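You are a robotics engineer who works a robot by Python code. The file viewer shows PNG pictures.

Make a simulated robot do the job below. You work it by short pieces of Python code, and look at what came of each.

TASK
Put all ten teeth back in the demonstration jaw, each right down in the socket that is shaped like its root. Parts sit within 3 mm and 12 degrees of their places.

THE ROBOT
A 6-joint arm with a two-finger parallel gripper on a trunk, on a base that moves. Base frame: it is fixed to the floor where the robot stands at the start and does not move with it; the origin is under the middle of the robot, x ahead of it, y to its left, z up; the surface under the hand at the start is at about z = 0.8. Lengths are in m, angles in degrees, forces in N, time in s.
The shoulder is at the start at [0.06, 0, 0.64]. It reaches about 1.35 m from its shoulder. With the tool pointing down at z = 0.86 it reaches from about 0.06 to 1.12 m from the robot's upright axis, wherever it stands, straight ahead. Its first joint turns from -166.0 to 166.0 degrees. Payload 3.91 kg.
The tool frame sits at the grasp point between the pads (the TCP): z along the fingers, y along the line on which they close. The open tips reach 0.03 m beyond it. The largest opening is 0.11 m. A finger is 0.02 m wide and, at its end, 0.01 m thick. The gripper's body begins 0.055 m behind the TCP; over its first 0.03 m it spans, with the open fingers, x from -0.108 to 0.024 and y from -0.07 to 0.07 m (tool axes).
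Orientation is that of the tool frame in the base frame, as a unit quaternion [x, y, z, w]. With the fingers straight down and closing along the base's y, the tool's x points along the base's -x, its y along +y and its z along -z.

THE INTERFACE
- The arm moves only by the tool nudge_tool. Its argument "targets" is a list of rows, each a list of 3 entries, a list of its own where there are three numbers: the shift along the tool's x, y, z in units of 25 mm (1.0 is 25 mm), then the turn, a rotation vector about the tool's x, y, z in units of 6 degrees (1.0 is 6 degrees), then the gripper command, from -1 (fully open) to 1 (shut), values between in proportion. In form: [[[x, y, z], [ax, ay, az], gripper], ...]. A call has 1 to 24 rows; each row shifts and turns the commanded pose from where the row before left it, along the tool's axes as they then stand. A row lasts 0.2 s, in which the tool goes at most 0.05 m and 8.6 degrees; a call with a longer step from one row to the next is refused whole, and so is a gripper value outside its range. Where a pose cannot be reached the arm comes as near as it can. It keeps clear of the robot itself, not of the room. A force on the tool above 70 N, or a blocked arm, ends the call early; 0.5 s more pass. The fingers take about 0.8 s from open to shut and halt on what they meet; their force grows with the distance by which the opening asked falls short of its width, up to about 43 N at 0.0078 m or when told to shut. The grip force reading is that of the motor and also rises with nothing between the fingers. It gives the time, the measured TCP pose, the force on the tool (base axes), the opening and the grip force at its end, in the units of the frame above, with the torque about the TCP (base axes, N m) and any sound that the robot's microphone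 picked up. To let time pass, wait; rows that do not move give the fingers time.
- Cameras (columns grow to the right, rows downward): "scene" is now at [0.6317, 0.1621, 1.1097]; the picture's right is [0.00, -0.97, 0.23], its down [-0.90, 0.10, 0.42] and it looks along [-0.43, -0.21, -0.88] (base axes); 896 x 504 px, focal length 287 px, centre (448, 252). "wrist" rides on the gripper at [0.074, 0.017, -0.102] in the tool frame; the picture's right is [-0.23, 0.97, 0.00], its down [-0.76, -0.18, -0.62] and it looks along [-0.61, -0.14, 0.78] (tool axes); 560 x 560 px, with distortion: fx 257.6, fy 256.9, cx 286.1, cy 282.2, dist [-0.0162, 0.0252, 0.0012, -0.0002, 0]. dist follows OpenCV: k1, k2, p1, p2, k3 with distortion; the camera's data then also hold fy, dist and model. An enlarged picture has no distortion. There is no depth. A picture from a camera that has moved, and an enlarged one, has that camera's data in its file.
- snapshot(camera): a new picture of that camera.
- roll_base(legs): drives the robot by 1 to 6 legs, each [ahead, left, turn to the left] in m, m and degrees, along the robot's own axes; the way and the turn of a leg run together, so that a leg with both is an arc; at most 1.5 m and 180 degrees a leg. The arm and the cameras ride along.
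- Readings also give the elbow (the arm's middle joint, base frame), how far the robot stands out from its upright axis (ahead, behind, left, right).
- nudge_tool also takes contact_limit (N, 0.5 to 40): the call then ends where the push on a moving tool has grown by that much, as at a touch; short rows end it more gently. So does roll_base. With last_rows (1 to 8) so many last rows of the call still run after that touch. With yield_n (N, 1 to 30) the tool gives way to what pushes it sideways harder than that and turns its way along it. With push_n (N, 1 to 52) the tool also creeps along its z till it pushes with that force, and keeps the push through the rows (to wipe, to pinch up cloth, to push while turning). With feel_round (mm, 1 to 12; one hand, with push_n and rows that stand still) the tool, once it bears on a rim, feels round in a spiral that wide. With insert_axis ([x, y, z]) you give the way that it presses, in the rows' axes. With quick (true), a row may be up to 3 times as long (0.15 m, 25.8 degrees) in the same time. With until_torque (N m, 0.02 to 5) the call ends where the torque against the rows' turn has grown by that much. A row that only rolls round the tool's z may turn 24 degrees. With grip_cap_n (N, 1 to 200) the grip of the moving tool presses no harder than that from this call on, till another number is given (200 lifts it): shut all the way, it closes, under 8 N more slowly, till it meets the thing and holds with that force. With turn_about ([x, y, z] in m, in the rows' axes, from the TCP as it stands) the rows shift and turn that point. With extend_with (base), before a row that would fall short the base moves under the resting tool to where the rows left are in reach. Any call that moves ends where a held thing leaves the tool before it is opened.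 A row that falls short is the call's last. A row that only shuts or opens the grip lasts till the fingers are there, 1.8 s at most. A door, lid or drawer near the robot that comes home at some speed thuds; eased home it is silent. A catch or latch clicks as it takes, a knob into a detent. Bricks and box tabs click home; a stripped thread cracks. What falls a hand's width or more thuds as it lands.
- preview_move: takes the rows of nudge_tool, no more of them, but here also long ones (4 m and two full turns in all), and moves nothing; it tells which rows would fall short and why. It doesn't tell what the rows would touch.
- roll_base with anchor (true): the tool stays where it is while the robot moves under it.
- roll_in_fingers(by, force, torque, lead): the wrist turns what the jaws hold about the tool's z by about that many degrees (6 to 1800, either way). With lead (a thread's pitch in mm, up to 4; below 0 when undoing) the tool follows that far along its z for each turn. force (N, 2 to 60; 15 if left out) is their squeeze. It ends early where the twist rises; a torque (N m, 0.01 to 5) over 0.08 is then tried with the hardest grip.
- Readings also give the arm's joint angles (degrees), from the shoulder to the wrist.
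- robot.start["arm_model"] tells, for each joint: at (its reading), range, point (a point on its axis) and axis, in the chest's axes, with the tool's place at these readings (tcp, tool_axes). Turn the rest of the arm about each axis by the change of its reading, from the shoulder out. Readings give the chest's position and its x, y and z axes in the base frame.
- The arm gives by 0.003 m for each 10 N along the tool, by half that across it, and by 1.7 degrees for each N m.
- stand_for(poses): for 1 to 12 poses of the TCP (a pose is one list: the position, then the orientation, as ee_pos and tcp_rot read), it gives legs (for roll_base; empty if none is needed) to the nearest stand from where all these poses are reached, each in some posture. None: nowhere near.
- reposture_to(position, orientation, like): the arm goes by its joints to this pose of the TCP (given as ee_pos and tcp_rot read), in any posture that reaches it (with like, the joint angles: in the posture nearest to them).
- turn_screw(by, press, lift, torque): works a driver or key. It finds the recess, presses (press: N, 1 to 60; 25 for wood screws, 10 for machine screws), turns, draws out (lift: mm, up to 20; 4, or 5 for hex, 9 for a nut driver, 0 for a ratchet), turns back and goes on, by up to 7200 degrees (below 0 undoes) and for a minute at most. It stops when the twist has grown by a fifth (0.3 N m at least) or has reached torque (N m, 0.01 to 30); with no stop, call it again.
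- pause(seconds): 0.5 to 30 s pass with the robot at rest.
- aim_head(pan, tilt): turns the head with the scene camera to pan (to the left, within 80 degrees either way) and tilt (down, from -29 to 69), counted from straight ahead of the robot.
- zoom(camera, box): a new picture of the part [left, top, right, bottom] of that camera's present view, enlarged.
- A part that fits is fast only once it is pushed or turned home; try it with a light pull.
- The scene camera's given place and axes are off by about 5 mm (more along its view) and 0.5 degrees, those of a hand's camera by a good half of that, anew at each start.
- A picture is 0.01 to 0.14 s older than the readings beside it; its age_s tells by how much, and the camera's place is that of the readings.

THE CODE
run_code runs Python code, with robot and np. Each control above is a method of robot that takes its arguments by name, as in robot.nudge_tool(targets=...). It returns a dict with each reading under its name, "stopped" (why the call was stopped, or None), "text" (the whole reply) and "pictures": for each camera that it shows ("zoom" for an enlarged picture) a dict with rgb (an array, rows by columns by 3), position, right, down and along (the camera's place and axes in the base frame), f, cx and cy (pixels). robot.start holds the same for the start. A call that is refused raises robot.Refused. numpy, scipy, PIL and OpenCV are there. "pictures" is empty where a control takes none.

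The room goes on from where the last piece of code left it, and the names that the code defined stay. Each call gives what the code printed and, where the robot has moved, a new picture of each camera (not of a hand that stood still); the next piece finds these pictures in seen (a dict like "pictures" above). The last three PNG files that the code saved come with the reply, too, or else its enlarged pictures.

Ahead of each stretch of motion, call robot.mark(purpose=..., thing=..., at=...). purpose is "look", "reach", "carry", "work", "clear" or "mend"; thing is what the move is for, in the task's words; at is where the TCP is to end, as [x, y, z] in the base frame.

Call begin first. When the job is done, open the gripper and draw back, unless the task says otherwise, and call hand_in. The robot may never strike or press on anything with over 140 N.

Request:
begin()

```text
The code runs in /workdir/runs/start0.
t: 0.0
ee_pos: [0.5653, 0.1839, 1.0722]
tcp_rot: [0.0, 1.0, 0.0, 0.001]
force: [-0.3, 0.7, -0.2]
wrist_torque: [0.0, 0.0, -0.02]
finger_gap: 0.1097
grasp_force: 0.2
joint angles: [-20.1, -5.7, 0.0, 95.9, 0.0, 89.8, 20.1]
elbow: [0.0463, -0.0034, 1.2309]
robot x, y, heading: [0.0, 0.0011, 0.1]
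stands out: [0.678, 0.305, 0.305, 0.305]
chest position: [0.0615, -0.0, 0.6394]
chest axes: [[1.0, 0.0, -0.0024], [0.0, 1.0, -0.0005], [0.0024, 0.0005, 1.0]]
head pan, tilt: [-13.4, 25.6]
at 0 s; pictures: scene, wrist
```

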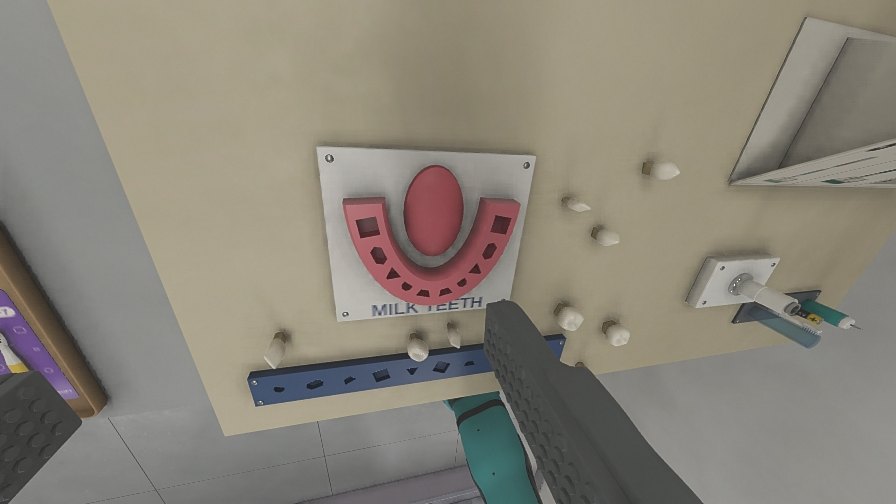

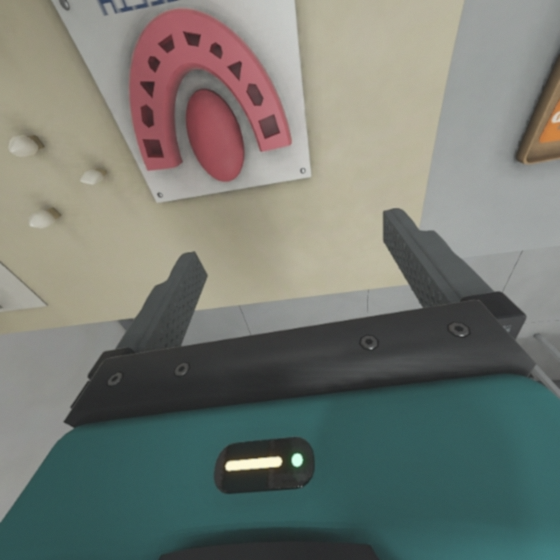

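```python
import numpy as np, json
for k,v in robot.start.items():
    if k=='pictures':
        for c,p in v.items(): print(c,{kk:(vv if kk!='rgb' else vv.shape) for kk,vv in p.items()})
    else: print(k,v)
r=robot.zoom(camera='scene',box=[300,120,560,340])
print({kk:(vv if kk!='rgb' else vv.shape) for kk,vv in r['pictures']['zoom'].items()})
r=robot.zoom(camera='scene',box=[230,300,480,440])
r=robot.zoom(camera='scene',box=[520,130,720,390])
```

```text
stopped None
text t: 0.0
ee_pos: [0.5653, 0.1839, 1.0722]
tcp_rot: [0.0, 1.0, 0.0, 0.001]
force: [-0.3, 0.7, -0.2]
wrist_torque: [0.0, 0.0, -0.02]
finger_gap: 0.1097
grasp_force: 0.2
joint angles: [-20.1, -5.7, 0.0, 95.9, 0.0, 89.8, 20.1]
elbow: [0.0463, -0.0034, 1.2309]
robot x, y, heading: [0.0, 0.0011, 0.1]
stands out: [0.678, 0.305, 0.305, 0.305]
chest position: [0.0615, -0.0, 0.6394]
chest axes: [[1.0, 0.0, -0.0024], [0.0, 1.0, -0.0005], [0.0024, 0.0005, 1.0]]
head pan, tilt: [-13.4, 25.6]
t 0.0
ee_pos [0.5653, 0.1839, 1.0722]
tcp_rot [0.0, 1.0, 0.0, 0.001]
force [-0.3, 0.7, -0.2]
wrist_torque [0.0, 0.0, -0.02]
finger_gap 0.1097
grasp_force 0.2
joint angles [-20.1, -5.7, 0.0, 95.9, 0.0, 89.8, 20.1]
elbow [0.0463, -0.0034, 1.2309]
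robot x, y, heading [0.0, 0.0011, 0.1]
stands out [0.678, 0.305, 0.305, 0.305]
chest position [0.0615, -0.0, 0.6394]
chest axes [[1.0, 0.0, -0.0024], [0.0, 1.0, -0.0005], [0.0024, 0.0005, 1.0]]
head pan, tilt [-13.4, 25.6]
scene {'position': array([0.6317, 0.1621, 1.1097]), 'right': array([ 3.000e-04, -9.728e-01,  2.315e-01]), 'down': array([-0.9012,  0.1001,  0.4218]), 'along': array([-0.4335, -0.2087, -0.8766]), 'f': 287.4, 'cx': 448.0, 'cy': 252.0, 'age_s': 0.036, 'rgb': (504, 896, 3)}
wrist {'position': array([0.4893, 0.2   , 1.1743]), 'right': array([ 2.278e-01,  9.737e-01, -1.000e-04]), 'down': array([ 0.7631, -0.1785,  0.6211]), 'along': array([ 0.6048, -0.1417, -0.7837]), 'f': 257.6, 'cx': 286.1, 'cy': 282.2, 'fy': 256.9, 'dist': array([-0.0162,  0.0252,  0.0012, -0.0002,  0.    ]), 'model': 'radial', 'age_s': 0.043, 'rgb': (560, 560, 3)}
arm_model {'at': [-20.08, -5.72, 0.0, 95.86, -0.03, 89.77, 20.08], 'range': [[-164.0, 164.0], [-84.0, 118.0], [0.0, 0.0], [2.0, 147.0], [-164.0, 164.0], [-115.0, 115.0], [-172.0, 172.0]], 'point': [[-0.0012, -0.0003, -0.1493], [-0.0016, -0.0003, 0.0007], [-0.0187, -0.0065, 0.1776], [-0.0153, -0.0052, 0.5951], [0.1491, 0.055, 0.6413], [0.4986, 0.1827, 0.6413], [0.4989, 0.1828, 0.5713]], 'axis': [[0.0024, 0.0005, -1.0], [-0.3434, 0.9392, -0.0003], [0.0, 0.0, 0.0], [-0.3434, 0.9392, -0.0003], [0.9392, 0.3434, 0.0], [-0.3434, 0.9392, -0.0009], [0.0041, 0.0006, -1.0]], 'slides': [False, False, False, False, False, False, False], 'tcp': [0.4994, 0.1829, 0.4363], 'tool_axes': [[-1.0, -0.0001, -0.0041], [-0.0001, 1.0, 0.0006], [0.0041, 0.0006, -1.0]]}
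{'position': array([0.6317, 0.1621, 1.1097]), 'right': array([ 3.000e-04, -9.728e-01,  2.315e-01]), 'down': array([-0.9012,  0.1001,  0.4218]), 'along': array([-0.4335, -0.2087, -0.8766]), 'f': 658.4, 'cx': 489.2, 'cy': 302.4, 'age_s': 0.036, 'rgb': (504, 896, 3)}
at 0 s; pictures: 002_zoom.png, 003_zoom.png, 004_zoom.png
```

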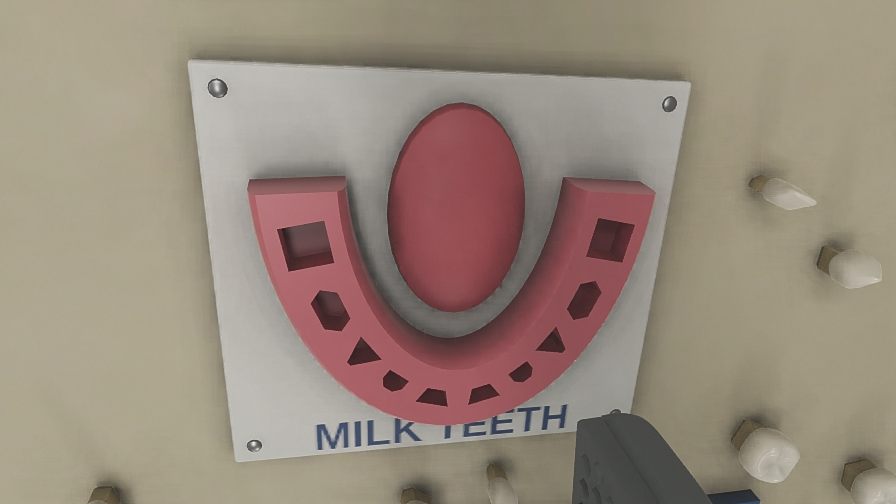

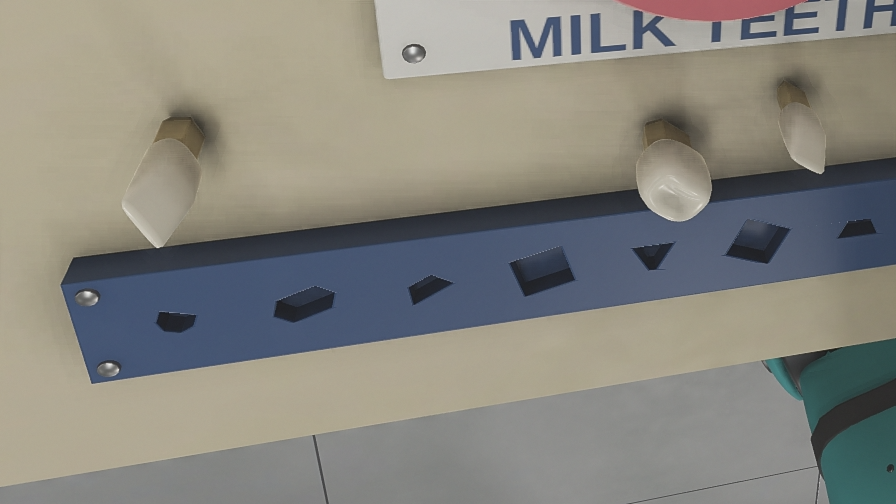

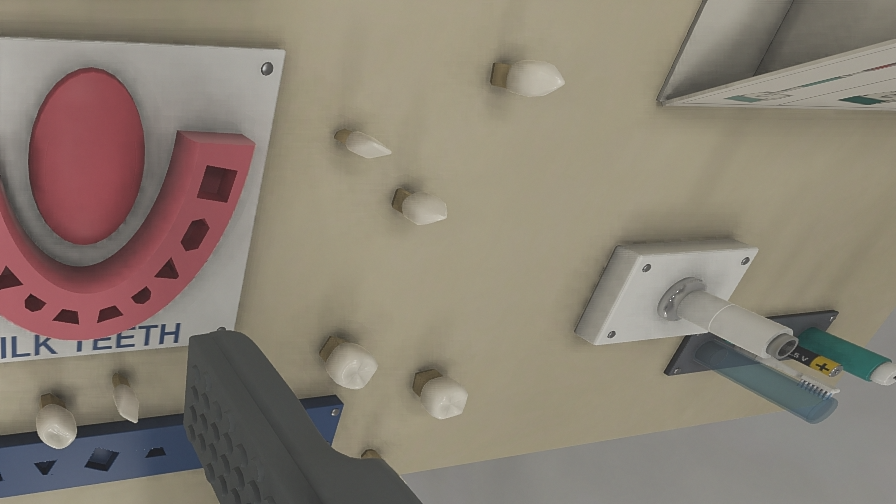

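```python
import cv2, pickle, os
from PIL import Image
from scipy.spatial.transform import Rotation as Rot
np.set_printoptions(precision=4,suppress=True,linewidth=160)
DB={}
def Z(cam,cx,cy,k=6,name=None):
    W,H=(896,504) if cam=='scene' else (560,560)
    w,h=W/k,H/k
    l=min(max(cx-w/2,0),W-w); t=min(max(cy-h/2,0),H-h)
    r=robot.zoom(camera=cam,box=[l,t,l+w,t+h])
    p=r['pictures']['zoom']; p['ee']=np.array(r.get('ee_pos',[0,0,0])) if 'ee_pos' in r else None
    if name: DB[name]=p
    return p
def save(img,name): Image.fromarray(np.ascontiguousarray(img)).save(name)
def ray(p,u,v):
    fy=p.get('fy',p['f'])
    if 'dist' in p and p['dist'] is not None and np.any(p['dist']):
        K=np.array([[p['f'],0,p['cx']],[0,fy,p['cy']],[0,0,1.]])
        x,y=cv2.undistortPoints(np.array([[[u,v]]],float),K,np.array(p['dist'],float))[0,0]
    else: x,y=(u-p['cx'])/p['f'],(v-p['cy'])/fy
    d=x*np.array(p['right'])+y*np.array(p['down'])+np.array(p['along'])
    return np.array(p['position']),d/np.linalg.norm(d)
def onz(p,u,v,z):
    o,d=ray(p,u,v); return o+d*(z-o[2])/d[2]
def proj(p,X):
    X=np.atleast_2d(X)-np.array(p['position'])
    x=X@p['right']/(X@p['along']); y=X@p['down']/(X@p['along'])
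    if 'dist' in p and p['dist'] is not None and np.any(p['dist']):
        k1,k2,p1,p2,k3=p['dist']; r2=x*x+y*y; s=1+k1*r2+k2*r2*r2+k3*r2**3
        x,y=x*s+2*p1*x*y+p2*(r2+2*x*x), y*s+p1*(r2+2*y*y)+2*p2*x*y
    return np.stack([p['cx']+p['f']*x,p['cy']+p.get('fy',p['f'])*y],1)
def tri(obs):
    A=np.zeros((3,3));b=np.zeros(3)
    for p,u,v in obs:
        o,d=ray(p,u,v);M=np.eye(3)-np.outer(d,d);A+=M;b+=M@o
    X=np.linalg.solve(A,b)
    return X,[np.linalg.norm(np.cross(X-ray(p,u,v)[0],ray(p,u,v)[1])) for p,u,v in obs]
S0=robot.start['pictures']['scene'];W0=robot.start['pictures']['wrist']
a=Z('scene',385,250,4.5,'s0_L'); b=Z('scene',470,255,4.5,'s0_R'); c=Z('wrist',215,105,2.6,'w0_jaw')
for p in (a,b,c): print({k:v for k,v in p.items() if k!='rgb'},p['rgb'].shape)
print(tri([(S0,329.2,158.5),(W0,303,171)]),tri([(S0,526.5,165.3),(W0,160,195)]))
```

```text
{'position': array([0.6317, 0.1621, 1.1097]), 'right': array([ 0.0003, -0.9728,  0.2315]), 'down': array([-0.9012,  0.1001,  0.4218]), 'along': array([-0.4335, -0.2087, -0.8766]), 'f': 1292.8, 'cx': 731.4, 'cy': 261.0, 'age_s': 0.036, 'ee': None} (504, 896, 3)
{'position': array([0.6317, 0.1621, 1.1097]), 'right': array([ 0.0003, -0.9728,  0.2315]), 'down': array([-0.9012,  0.1001,  0.4218]), 'along': array([-0.4335, -0.2087, -0.8766]), 'f': 1292.8, 'cx': 349.0, 'cy': 238.5, 'age_s': 0.036, 'ee': None} (504, 896, 3)
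{'position': array([0.4893, 0.2   , 1.1743]), 'right': array([ 0.2278,  0.9737, -0.0001]), 'down': array([ 0.7631, -0.1785,  0.6211]), 'along': array([ 0.6048, -0.1417, -0.7837]), 'f': 668.3, 'cx': 464.5, 'cy': 729.5, 'age_s': 0.043, 'ee': None} (560, 560, 3)
(array([0.5919, 0.2032, 0.8039]), [np.float64(0.003413960810051253), np.float64(0.003413960810051115)]) (array([ 0.5775, -0.0091,  0.7964]), [np.float64(0.0027315079363883885), np.float64(0.0027315079363884713)])
at 0 s; pictures: 005_zoom.png, 006_zoom.png, 007_zoom.png
```

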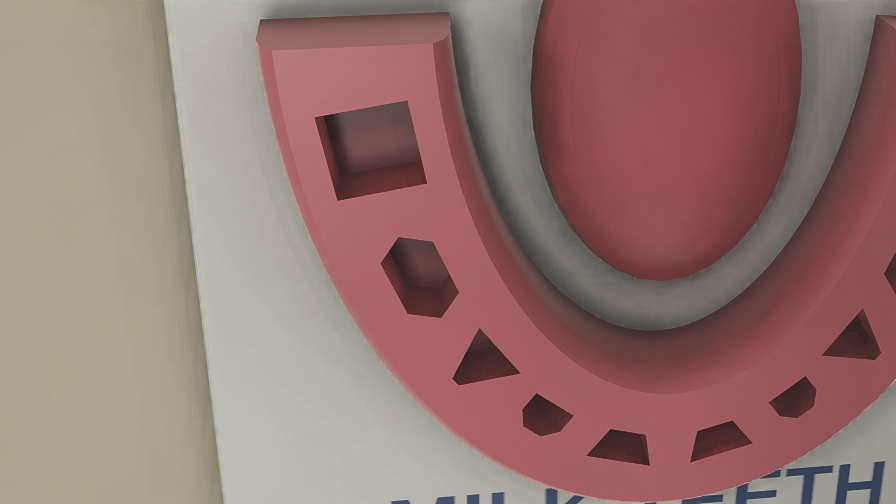

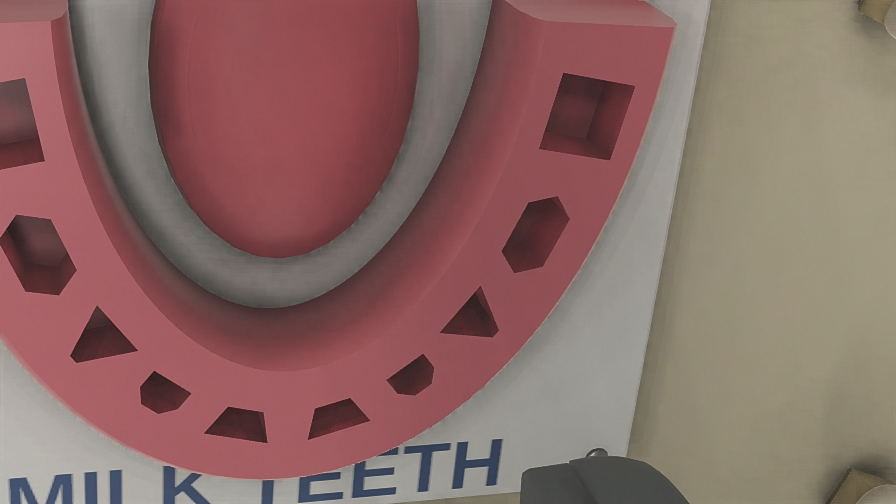

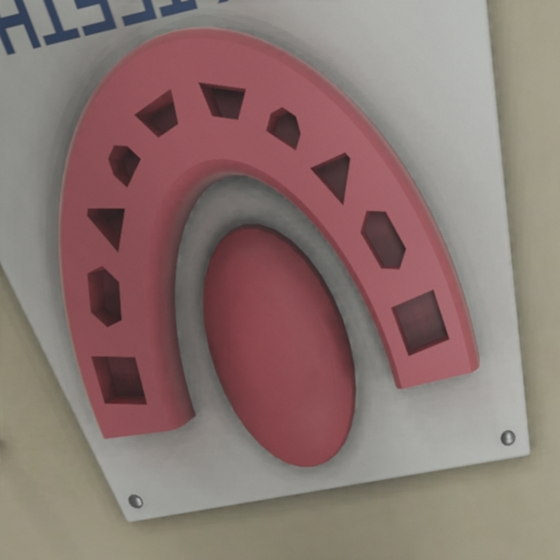

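```python
T0={'A':(278,348),'B':(417,346),'C':(454,335),'D':(576,204),'E':(605,236),'F':(661,170),'G':(568,316),'H':(615,332),'I':(582,368)}
tiles=[]
for n,(u,v) in T0.items():
    p=Z('scene',u,v,8,'s0_'+n)
    im=p['rgb'][52:452,248:648].copy(); cv2.putText(im,n,(5,25),0,0.9,(255,0,0),2); tiles.append(im)
save(np.vstack([np.hstack(tiles[i:i+3]) for i in (0,3,6)]),'t.png')
```

```text
at 0 s; pictures: t.png
```

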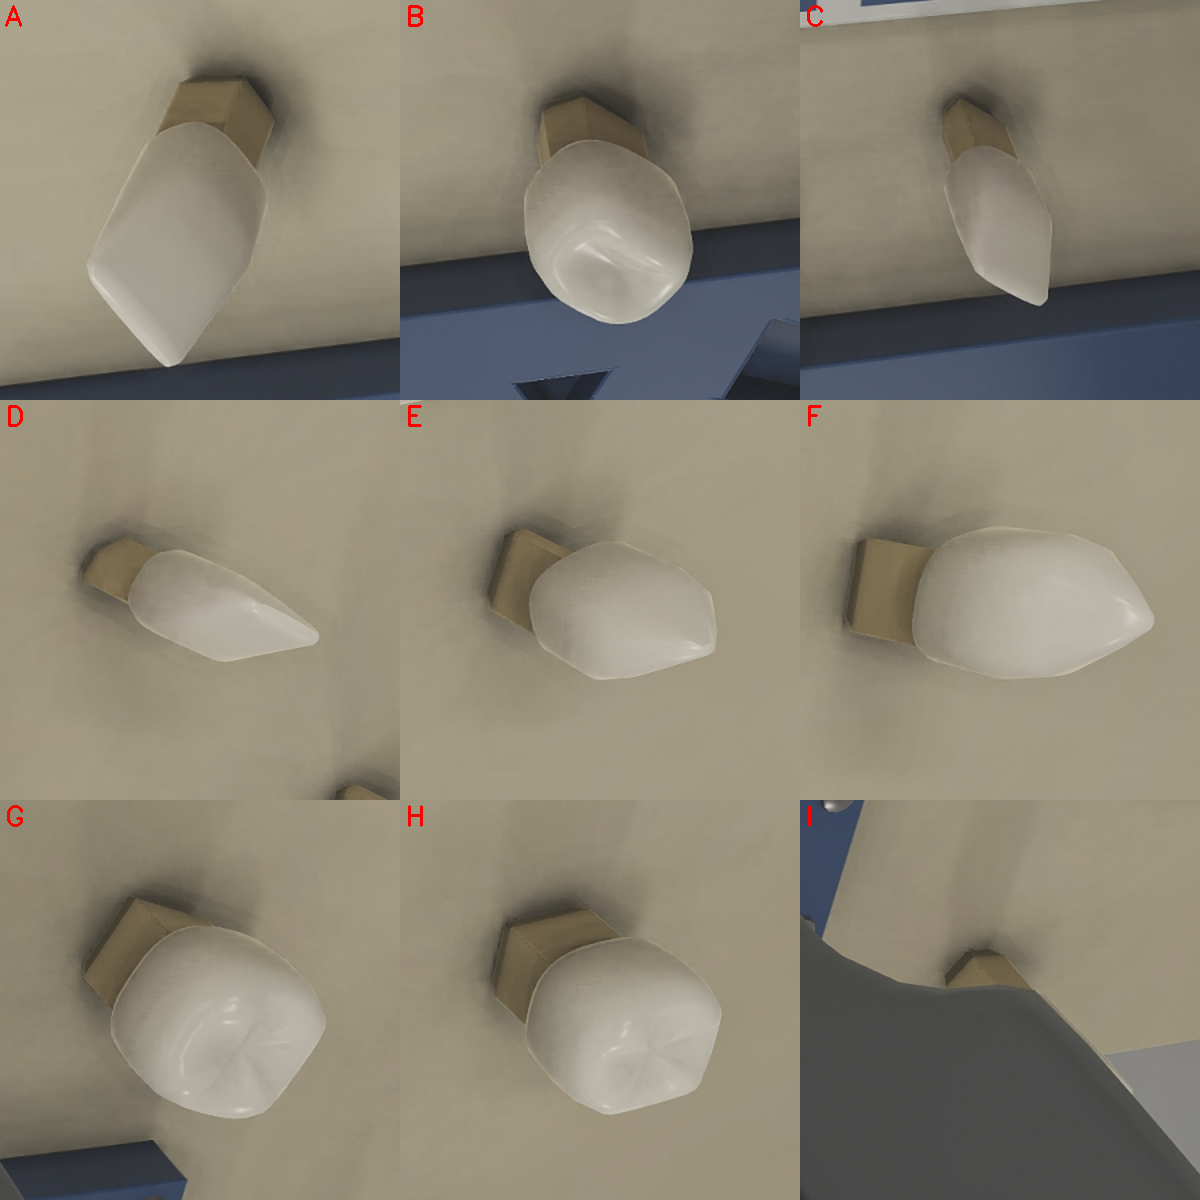

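```python
a,b,c=DB['s0_L'],DB['s0_R'],DB['w0_jaw']
pairs=[((a,315,117),(c,444,340)),((a,408,100),(c,409,355)),((a,427,183),(c,392,307)),((a,338,200),(c,435,290)),
((b,563,73),(c,146,404)),((b,634,86),(c,103,403)),((b,611,160),(c,92,355)),((b,540,149),(c,135,357)),((a,650,465),(c,199,82)),((a,690,462),(c,173,90))]
for q in pairs: print(tri(q))
def rect(p,x0,x1,y0,y1,z,res=0.0002):
    xs=np.arange(x1,x0,-res); ys=np.arange(y1,y0,-res)
    X,Y=np.meshgrid(xs,ys,indexing='ij')
    uv=proj(p,np.stack([X.ravel(),Y.ravel(),np.full(X.size,z)],1)).reshape(X.shape+(2,)).astype(np.float32)
    return cv2.remap(p['rgb'],uv[...,0]-0.5,uv[...,1]-0.5,cv2.INTER_CUBIC)
p=Z('scene',432,245,3.6,'s0_jaw')
save(rect(p,0.41,0.56,0.0,0.2,0.825,0.00016),'jaw.png')
p=Z('scene',370,375,3.4,'s0_bar')
save(rect(p,0.27,0.40,0.0,0.3,0.815,0.0002),'bar.png')
for n,(u,v) in {'A':(282,335),'B':(415,337),'C':(451,326),'D':(565,200),'E':(594,232),'F':(645,168),'G':(560,308),'H':(607,326),'I':(579,365)}.items(): print(n,onz(S0,u,v,0.8))
```

```text
(array([0.5368, 0.184 , 0.8296]), [np.float64(0.004552696460996485), np.float64(0.0045526964609964036)])
(array([0.5387, 0.1654, 0.8269]), [np.float64(0.0031516451883052787), np.float64(0.003151645188305223)])
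(array([0.5189, 0.1634, 0.8274]), [np.float64(0.00309647309127426), np.float64(0.00309647309127429)])
(array([0.5171, 0.1833, 0.8284]), [np.float64(0.002947472053911702), np.float64(0.00294747205391169)])
(array([0.5295, 0.0367, 0.8251]), [np.float64(0.0031468518806620016), np.float64(0.0031468518806618555)])
(array([0.5244, 0.0168, 0.8246]), [np.float64(0.003291388891699842), np.float64(0.003291388891699964)])
(array([0.5049, 0.0222, 0.8248]), [np.float64(0.0024056795590926727), np.float64(0.0024056795590926185)])
(array([0.5102, 0.0421, 0.8261]), [np.float64(0.0028232407724862623), np.float64(0.0028232407724862506)])
(array([0.4336, 0.1141, 0.8276]), [np.float64(0.0030144073398315685), np.float64(0.0030144073398315607)])
(array([0.4334, 0.1036, 0.8283]), [np.float64(0.0028289878011191973), np.float64(0.0028289878011191812)])
A [0.3898 0.2953 0.8   ]
B [0.3532 0.1353 0.8   ]
C [0.3625 0.084  0.8   ]
D [ 0.5342 -0.0625  0.8   ]
E [ 0.4861 -0.1168  0.8   ]
F [ 0.5692 -0.171   0.8   ]
G [ 0.3639 -0.0878  0.8   ]
H [ 0.3097 -0.1869  0.8   ]
I [ 0.2286 -0.1514  0.8   ]
at 0 s; pictures: jaw.png, bar.png
```

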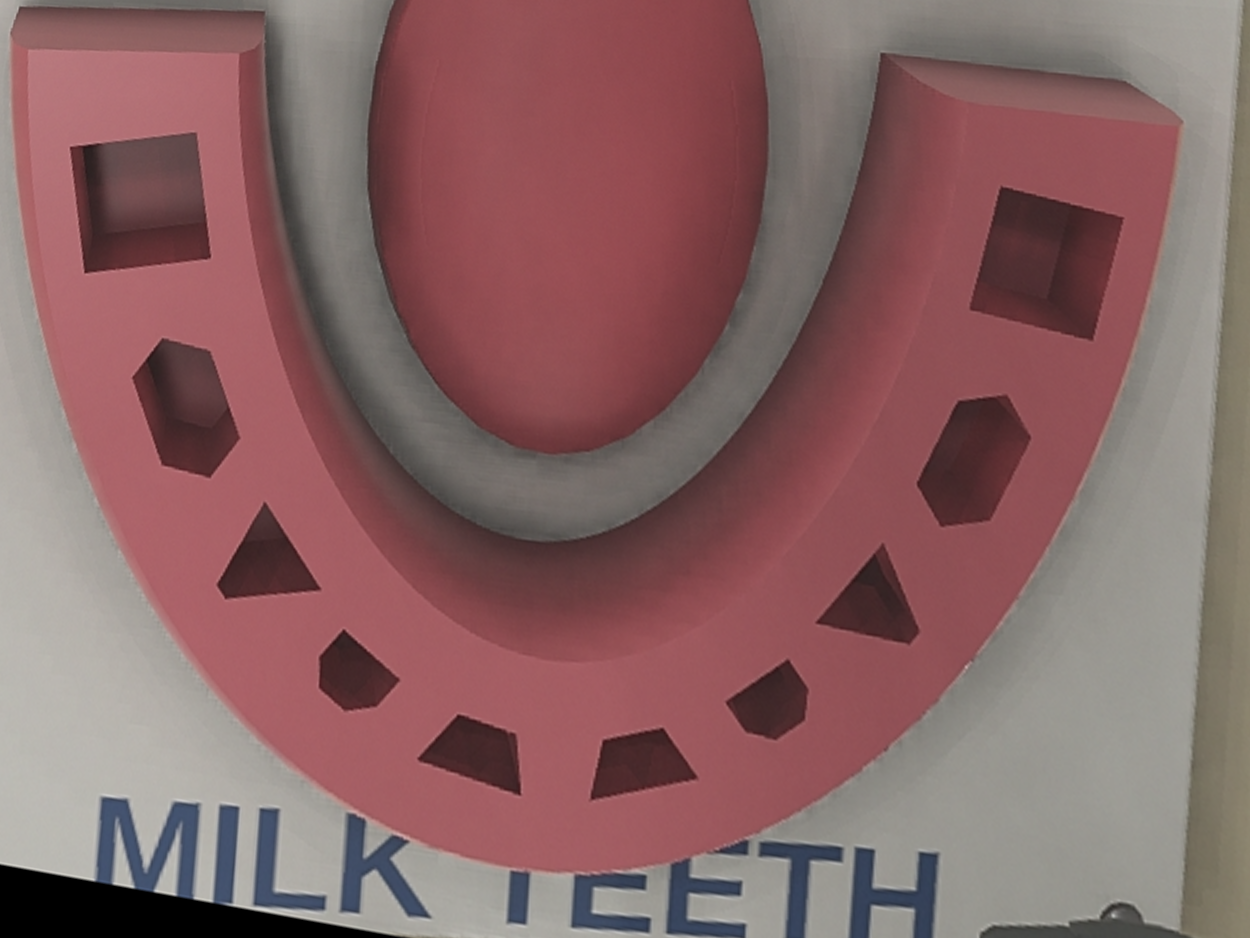

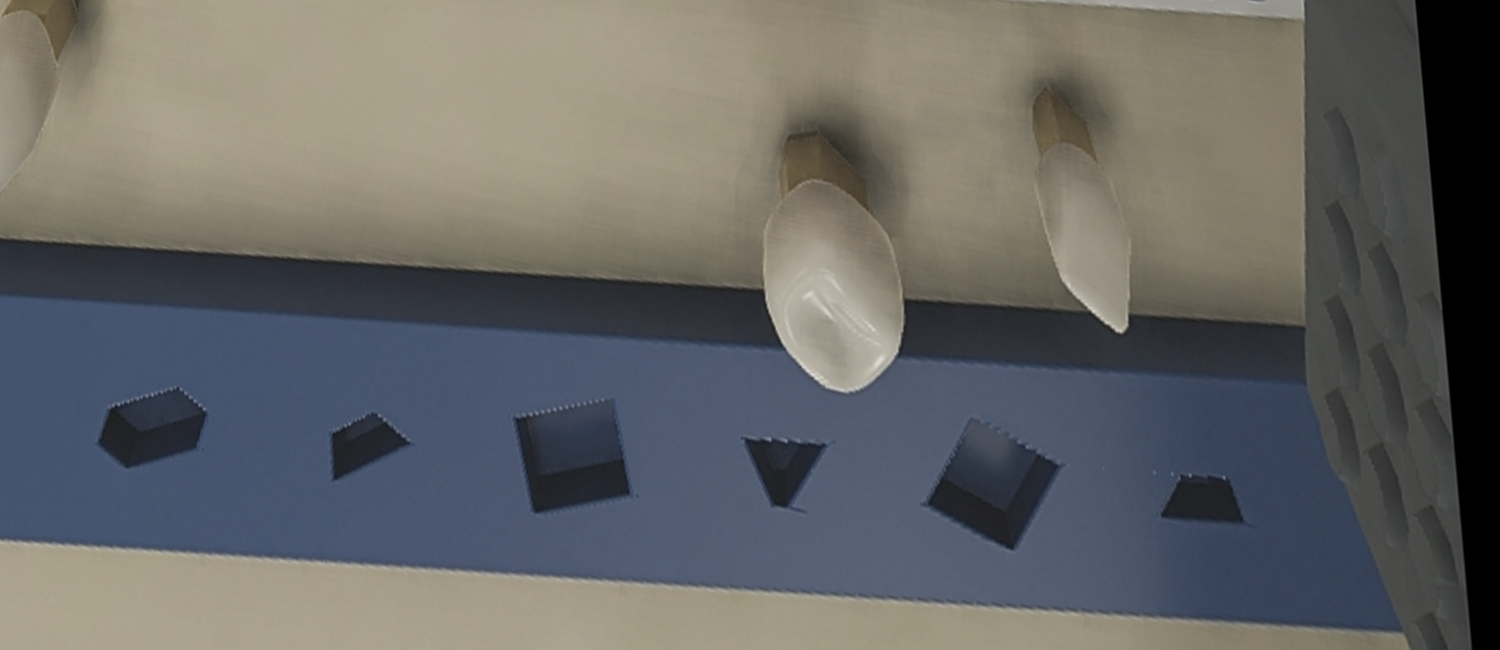

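```python
def tp(n,x,y):
    i='ABCDEFGHI'.index(n); return DB['s0_'+n], x-400*(i%3)+248, y-400*(i//3)+52
for n,pts in {'G':[(135,897),(84,968),(213,926)],'H':[(508,924),(494,985),(588,909)],'A':[(180,82),(243,80),(274,121)],'B':[(541,111),(584,96),(644,130)],'C':[(944,118),(959,100),(1005,125)],'D':[(84,573),(98,551),(127,539)],'E':[(490,597),(512,536),(525,529)],'F':[(849,625),(860,545),(868,539)]}.items():
    P=np.array([onz(*tp(n,*q),0.801) for q in pts]); 
    print(n,P[:,:2].round(4).tolist(),[(round(np.linalg.norm(P[j]-P[i])*1e3,1),round(np.degrees(np.arctan2(*(P[j]-P[i])[1::-1])),1)) for i,j in ((0,1),(0,2),(1,2))])
for q in [(731,183),(805,17),(687,302),(707,257),(733,323),(224,436),(896,320)]: print(q,onz(S0,*q,0.8))
p=Z('scene',760,250,2,'s0_props')
p=Z('wrist',60,230,3,'w0_teeth')
```

```text
G [[0.3741, -0.085], [0.359, -0.077], [0.3642, -0.1037]] [(np.float64(17.1), np.float64(151.9)), (np.float64(21.1), np.float64(-117.9)), (np.float64(27.3), np.float64(-79.0))]
H [[0.3199, -0.1764], [0.3036, -0.1775], [0.3202, -0.1958]] [(np.float64(16.4), np.float64(-176.4)), (np.float64(19.4), np.float64(-89.2)), (np.float64(24.7), np.float64(-47.8))]
A [[0.3946, 0.3011], [0.3933, 0.2927], [0.3847, 0.2903]] [(np.float64(8.4), np.float64(-99.0)), (np.float64(14.6), np.float64(-132.5)), (np.float64(8.9), np.float64(-164.3))]
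B [[0.3593, 0.1425], [0.3611, 0.135], [0.3515, 0.125]] [(np.float64(7.7), np.float64(-76.7)), (np.float64(19.1), np.float64(-114.3)), (np.float64(13.9), np.float64(-133.9))]
C [[0.3667, 0.09], [0.3701, 0.0873], [0.363, 0.079]] [(np.float64(4.4), np.float64(-38.0)), (np.float64(11.6), np.float64(-108.5)), (np.float64(11.0), np.float64(-130.5))]
D [[0.534, -0.057], [0.5374, -0.0588], [0.539, -0.0635]] [(np.float64(3.8), np.float64(-28.0)), (np.float64(8.2), np.float64(-52.7)), (np.float64(5.0), np.float64(-71.4))]
E [[0.4815, -0.1128], [0.4925, -0.1143], [0.4936, -0.1166]] [(np.float64(11.1), np.float64(-8.0)), (np.float64(12.6), np.float64(-17.5)), (np.float64(2.5), np.float64(-64.9))]
F [[0.563, -0.1677], [0.5755, -0.1654], [0.5764, -0.1666]] [(np.float64(12.7), np.float64(10.5)), (np.float64(13.4), np.float64(4.7)), (np.float64(1.5), np.float64(-54.2))]
(731, 183) [ 0.5421 -0.3296  0.8   ]
(805, 17) [ 0.7324 -0.335   0.8   ]
(687, 302) [ 0.3325 -0.3452  0.8   ]
(707, 257) [ 0.4213 -0.3459  0.8   ]
(733, 323) [ 0.2575 -0.4932  0.8   ]
(224, 436) [0.234  0.4036 0.8   ]
(896, 320) [ 0.1505 -1.1047  0.8   ]
at 0 s; pictures: 019_zoom.png, 020_zoom.png
```

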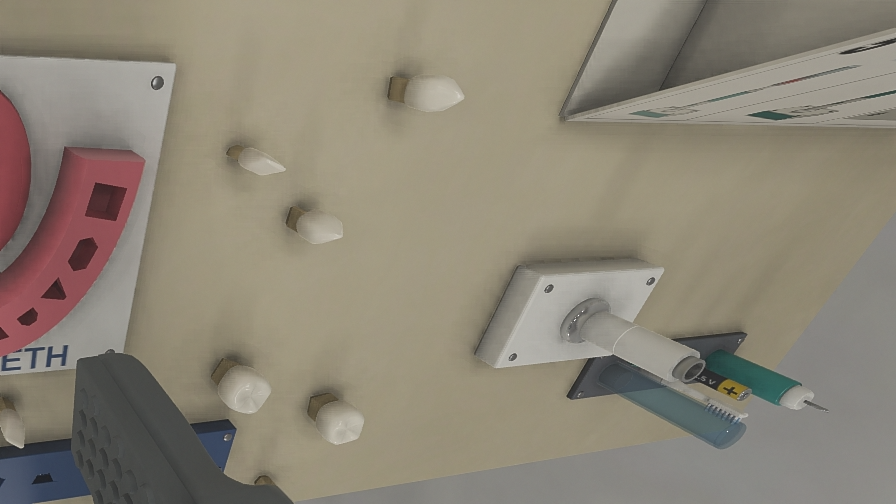

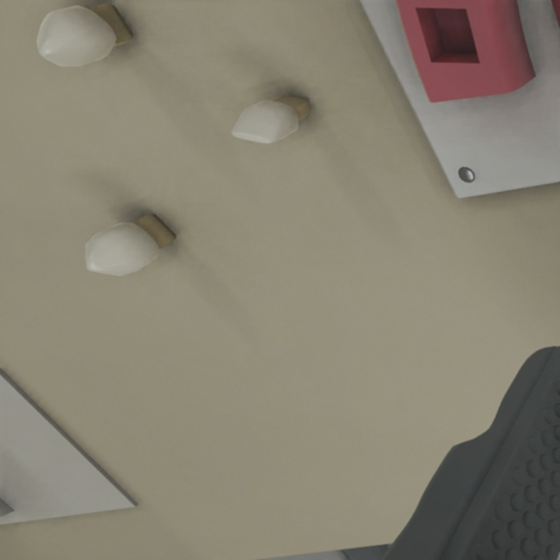

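```python
R0=np.diag([-1.,1,-1])
def Ryaw(psi): return Rot.from_euler('z',psi,degrees=True).as_matrix()@R0
def yaw_of(R): return np.degrees(np.arctan2(-R[0,1],R[1,1]))
class St: pass
st=St(); st.p=np.array(robot.start['ee_pos']); st.R=Rot.from_quat(robot.start['tcp_rot']).as_matrix(); st.gap=0.11; st.r=robot.start; st.log=[]
def g_of(gap): return float(np.clip(1-2*gap/0.11,-1,1))
def meas(r=None):
    r=r or st.r; return np.array(r['ee_pos']),Rot.from_quat(r['tcp_rot']).as_matrix()
def rows_from(poses):
    p,R=st.p.copy(),st.R.copy(); rows=[]
    for q,Q,gap in poses:
        rows.append([(R.T@(q-p)/0.025).tolist(),(Rot.from_matrix(R.T@Q).as_rotvec(degrees=True)/6).tolist(),g_of(gap)]); p,R=q,Q
    return rows
def show(r):
    p,R=meas(r); print('t',r['t'],'pos',p,'yaw %.2f'%yaw_of(R),'tilt',np.degrees(R[:2,2]).round(2),'err mm',((p-st.p)*1e3).round(1),'F',r['force'],'T',r['wrist_torque'],'gap',r['finger_gap'],'gf',r['grasp_force'],'stop',r['stopped'])
def run(poses,**kw):
    r=robot.nudge_tool(targets=rows_from(poses),**kw)
    st.p,st.R,st.gap=poses[-1][0].copy(),poses[-1][1].copy(),poses[-1][2]; st.r=r; st.log.append(r); show(r)
    if r['stopped']: print(r['text'])
    return r
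def plan(p1,R1,gap=None,via=(),vmax=0.04,wmax=8.0,rot_span=(0,1),gap_span=(0,1),nmin=2):
    # smooth path: straight legs with rounded corners, eased at both ends
    pts=[st.p]+[np.array(v,float) for v in via]+[np.array(p1,float)]
    P=np.array(pts)
    for _ in range(4 if via else 0):
        N=[P[0]]
        for i in range(len(P)-1):
            a,b=P[i],P[i+1];L=np.linalg.norm(b-a)+1e-12;f=min(0.25,0.02/L)
            if i>0:N.append(a+(b-a)*f)
            if i<len(P)-2:N.append(b-(b-a)*f)
        N.append(P[-1]);P=np.array(N)
    s=np.r_[0,np.cumsum(np.linalg.norm(np.diff(P,axis=0),axis=1))];L=s[-1]
    if np.isscalar(R1): # a change of yaw, may exceed 180
        rv=np.array([0,0,R1-st.yaw]);Rend=Ryaw(R1)
    else: Rend=R1; rv=Rot.from_matrix(R1@st.R.T).as_rotvec(degrees=True)
    res=Rot.from_matrix((Rot.from_rotvec(rv,degrees=True).as_matrix()@st.R).T@Rend).as_rotvec()
    gap=st.gap if gap is None else gap
    for n in range(nmin,80):
        t=np.arange(1,n+1)/n; ramp=min(0.5,2.5/n)
        tt=np.linspace(0,1,400);v=np.minimum(1,np.minimum(tt,1-tt)/ramp);c=np.cumsum(v);c=(c-c[0])/(c[-1]-c[0]);u=np.interp(t,tt,c)
        ur=np.clip((u-rot_span[0])/(rot_span[1]-rot_span[0]),0,1);ug=np.clip((u-gap_span[0])/(gap_span[1]-gap_span[0]),0,1)
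        if np.diff(np.r_[0,u]).max()*L<=vmax and np.diff(np.r_[0,ur]).max()*np.linalg.norm(rv)<=wmax: break
    return [(np.array([np.interp(a*L,s,P[:,k]) for k in range(3)]),Rot.from_rotvec(rv*b,degrees=True).as_matrix()@st.R@Rot.from_rotvec(res*b).as_matrix(),st.gap+(gap-st.gap)*c) for a,b,c in zip(u,ur,ug)]
st.yaw=0.
def go(p1,yaw,gap=None,kw={},**k):
    ps=plan(p1,yaw,gap,**k)
    for i in range(0,len(ps),24):
        r=run(ps[i:i+24],**kw)
        if r['stopped']: break
    if np.isscalar(yaw): st.yaw=yaw
    return r
robot.mark(purpose='reach',thing='tooth (square root)',at=[0.362,-0.089,0.855])
r=go([0.45,0.025,1.005],-15.,0.08)
print(r['text'])
for c,p in r['pictures'].items():
    q,R=meas(r); print(c,R.T@(p['position']-q),R.T@p['right'],R.T@p['along'],p['age_s'])
```

```text
t 2.8 pos [0.4481 0.0251 1.0063] yaw -14.95 tilt [-0.11  0.01] err mm [-1.9  0.1  1.3] F [-0.3, 0.3, -0.3] T [-0.01, 0.0, 0.02] gap 0.0807 gf 0.1 stop None
t: 2.8
ee_pos: [0.4481, 0.0251, 1.0063]
tcp_rot: [0.13, 0.991, 0.0, -0.001]
force: [-0.3, 0.3, -0.3]
wrist_torque: [-0.01, 0.0, 0.02]
finger_gap: 0.0807
grasp_force: 0.1
joint angles: [-3.8, -20.2, 0.0, 115.0, -0.1, 85.2, 18.8]
elbow: [-0.0975, -0.0129, 1.2139]
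joints allow a turn about the tool's z of: [150.0, -190.0]
robot x, y, heading: [0.0, 0.0011, 0.1]
stands out: [0.563, 0.305, 0.305, 0.305]
chest position: [0.0604, -0.0009, 0.6387]
chest axes: [[1.0, 0.0, -0.0012], [0.0, 1.0, 0.0], [0.0012, 0.0, 1.0]]
head pan, tilt: [-13.4, 25.6]
at 3 s; pictures: scene, wrist
```

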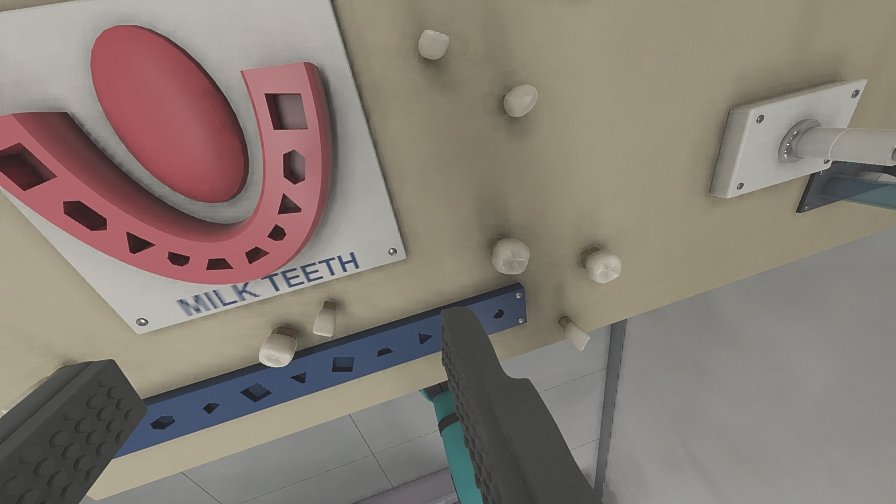

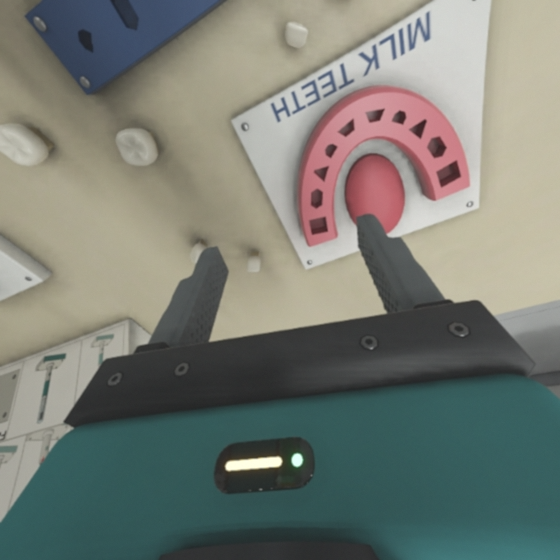

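```python
S1,W1=seen['scene'],seen['wrist']
q,R=meas()
for p in (S1,W1): print(R.T@(p['position']-q),R.T@p['right'],R.T@p['along'],p['age_s'])
q,R=meas(robot.start)
for p in (S0,W0): print(R.T@(p['position']-q),R.T@p['right'],R.T@p['along'],p['age_s'])
def rectm(p,*a):
    im=rect(p,*a); x0,x1,y0,y1,z,res=a
    xs=np.arange(x1,x0,-res); ys=np.arange(y1,y0,-res); X,Y=np.meshgrid(xs,ys,indexing='ij')
    D=np.stack([X,Y,np.full(X.shape,z)],-1)-p['position']; c=(D@p['along'])/np.linalg.norm(D,axis=-1)
    im[c<0.4]=0; return im
ims=[rectm(p,0.15,0.95,-0.65,0.45,0.8,0.0014) for p in (S0,W0,S1,W1)]
save(np.vstack([np.hstack(ims[:2]),np.hstack(ims[2:])]),'m.png')
Z('scene',185,190,2.6,'s1_jaw');Z('wrist',385,160,2.8,'w1_jaw');Z('scene',280,200,4.0,'s1_R');Z('scene',130,215,3.4,'s1_L')
for n,(u,v) in {'B':(279,346),'C':(325,318),'D':(433,45),'E':(520,100),'G':(511,256),'H':(602,264),'I':(575,333)}.items(): Z('scene',u,v,6,'s1_'+n)
for n,(u,v) in {'C':(296,35),'G':(137,146),'H':(25,145),'D':(253,262)}.items(): Z('wrist',u,v,6,'w1_'+n)
tiles=[]
for n in 'BCDEGHI':
    p=DB['s1_'+n]; im=p['rgb'][52:452,248:648].copy(); cv2.putText(im,n,(5,25),0,0.9,(255,0,0),2); tiles.append(im)
for n in 'CG':
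    p=DB['w1_'+n]; im=p['rgb'][80:480,80:480].copy(); cv2.putText(im,'w'+n,(5,25),0,0.9,(255,0,0),2); tiles.append(im)
save(np.vstack([np.hstack(tiles[i:i+3]) for i in (0,3,6)]),'t.png')
```

```text
[-0.0671 -0.0218 -0.0372] [ 0.0015 -0.9725 -0.2329] [ 0.4334 -0.2093  0.8765] 0.045
[ 0.0735  0.0159 -0.1022] [-0.2288  0.9734  0.0025] [-0.6069 -0.1446  0.7815] 0.018
[-0.0665 -0.0218 -0.0374] [-0.0008 -0.9728 -0.2315] [ 0.4353 -0.2087  0.8757] 0.036
[ 0.0758  0.0161 -0.1023] [-0.2278  0.9737  0.0006] [-0.6032 -0.1417  0.7849] 0.043
at 3 s; pictures: m.png, t.png
```

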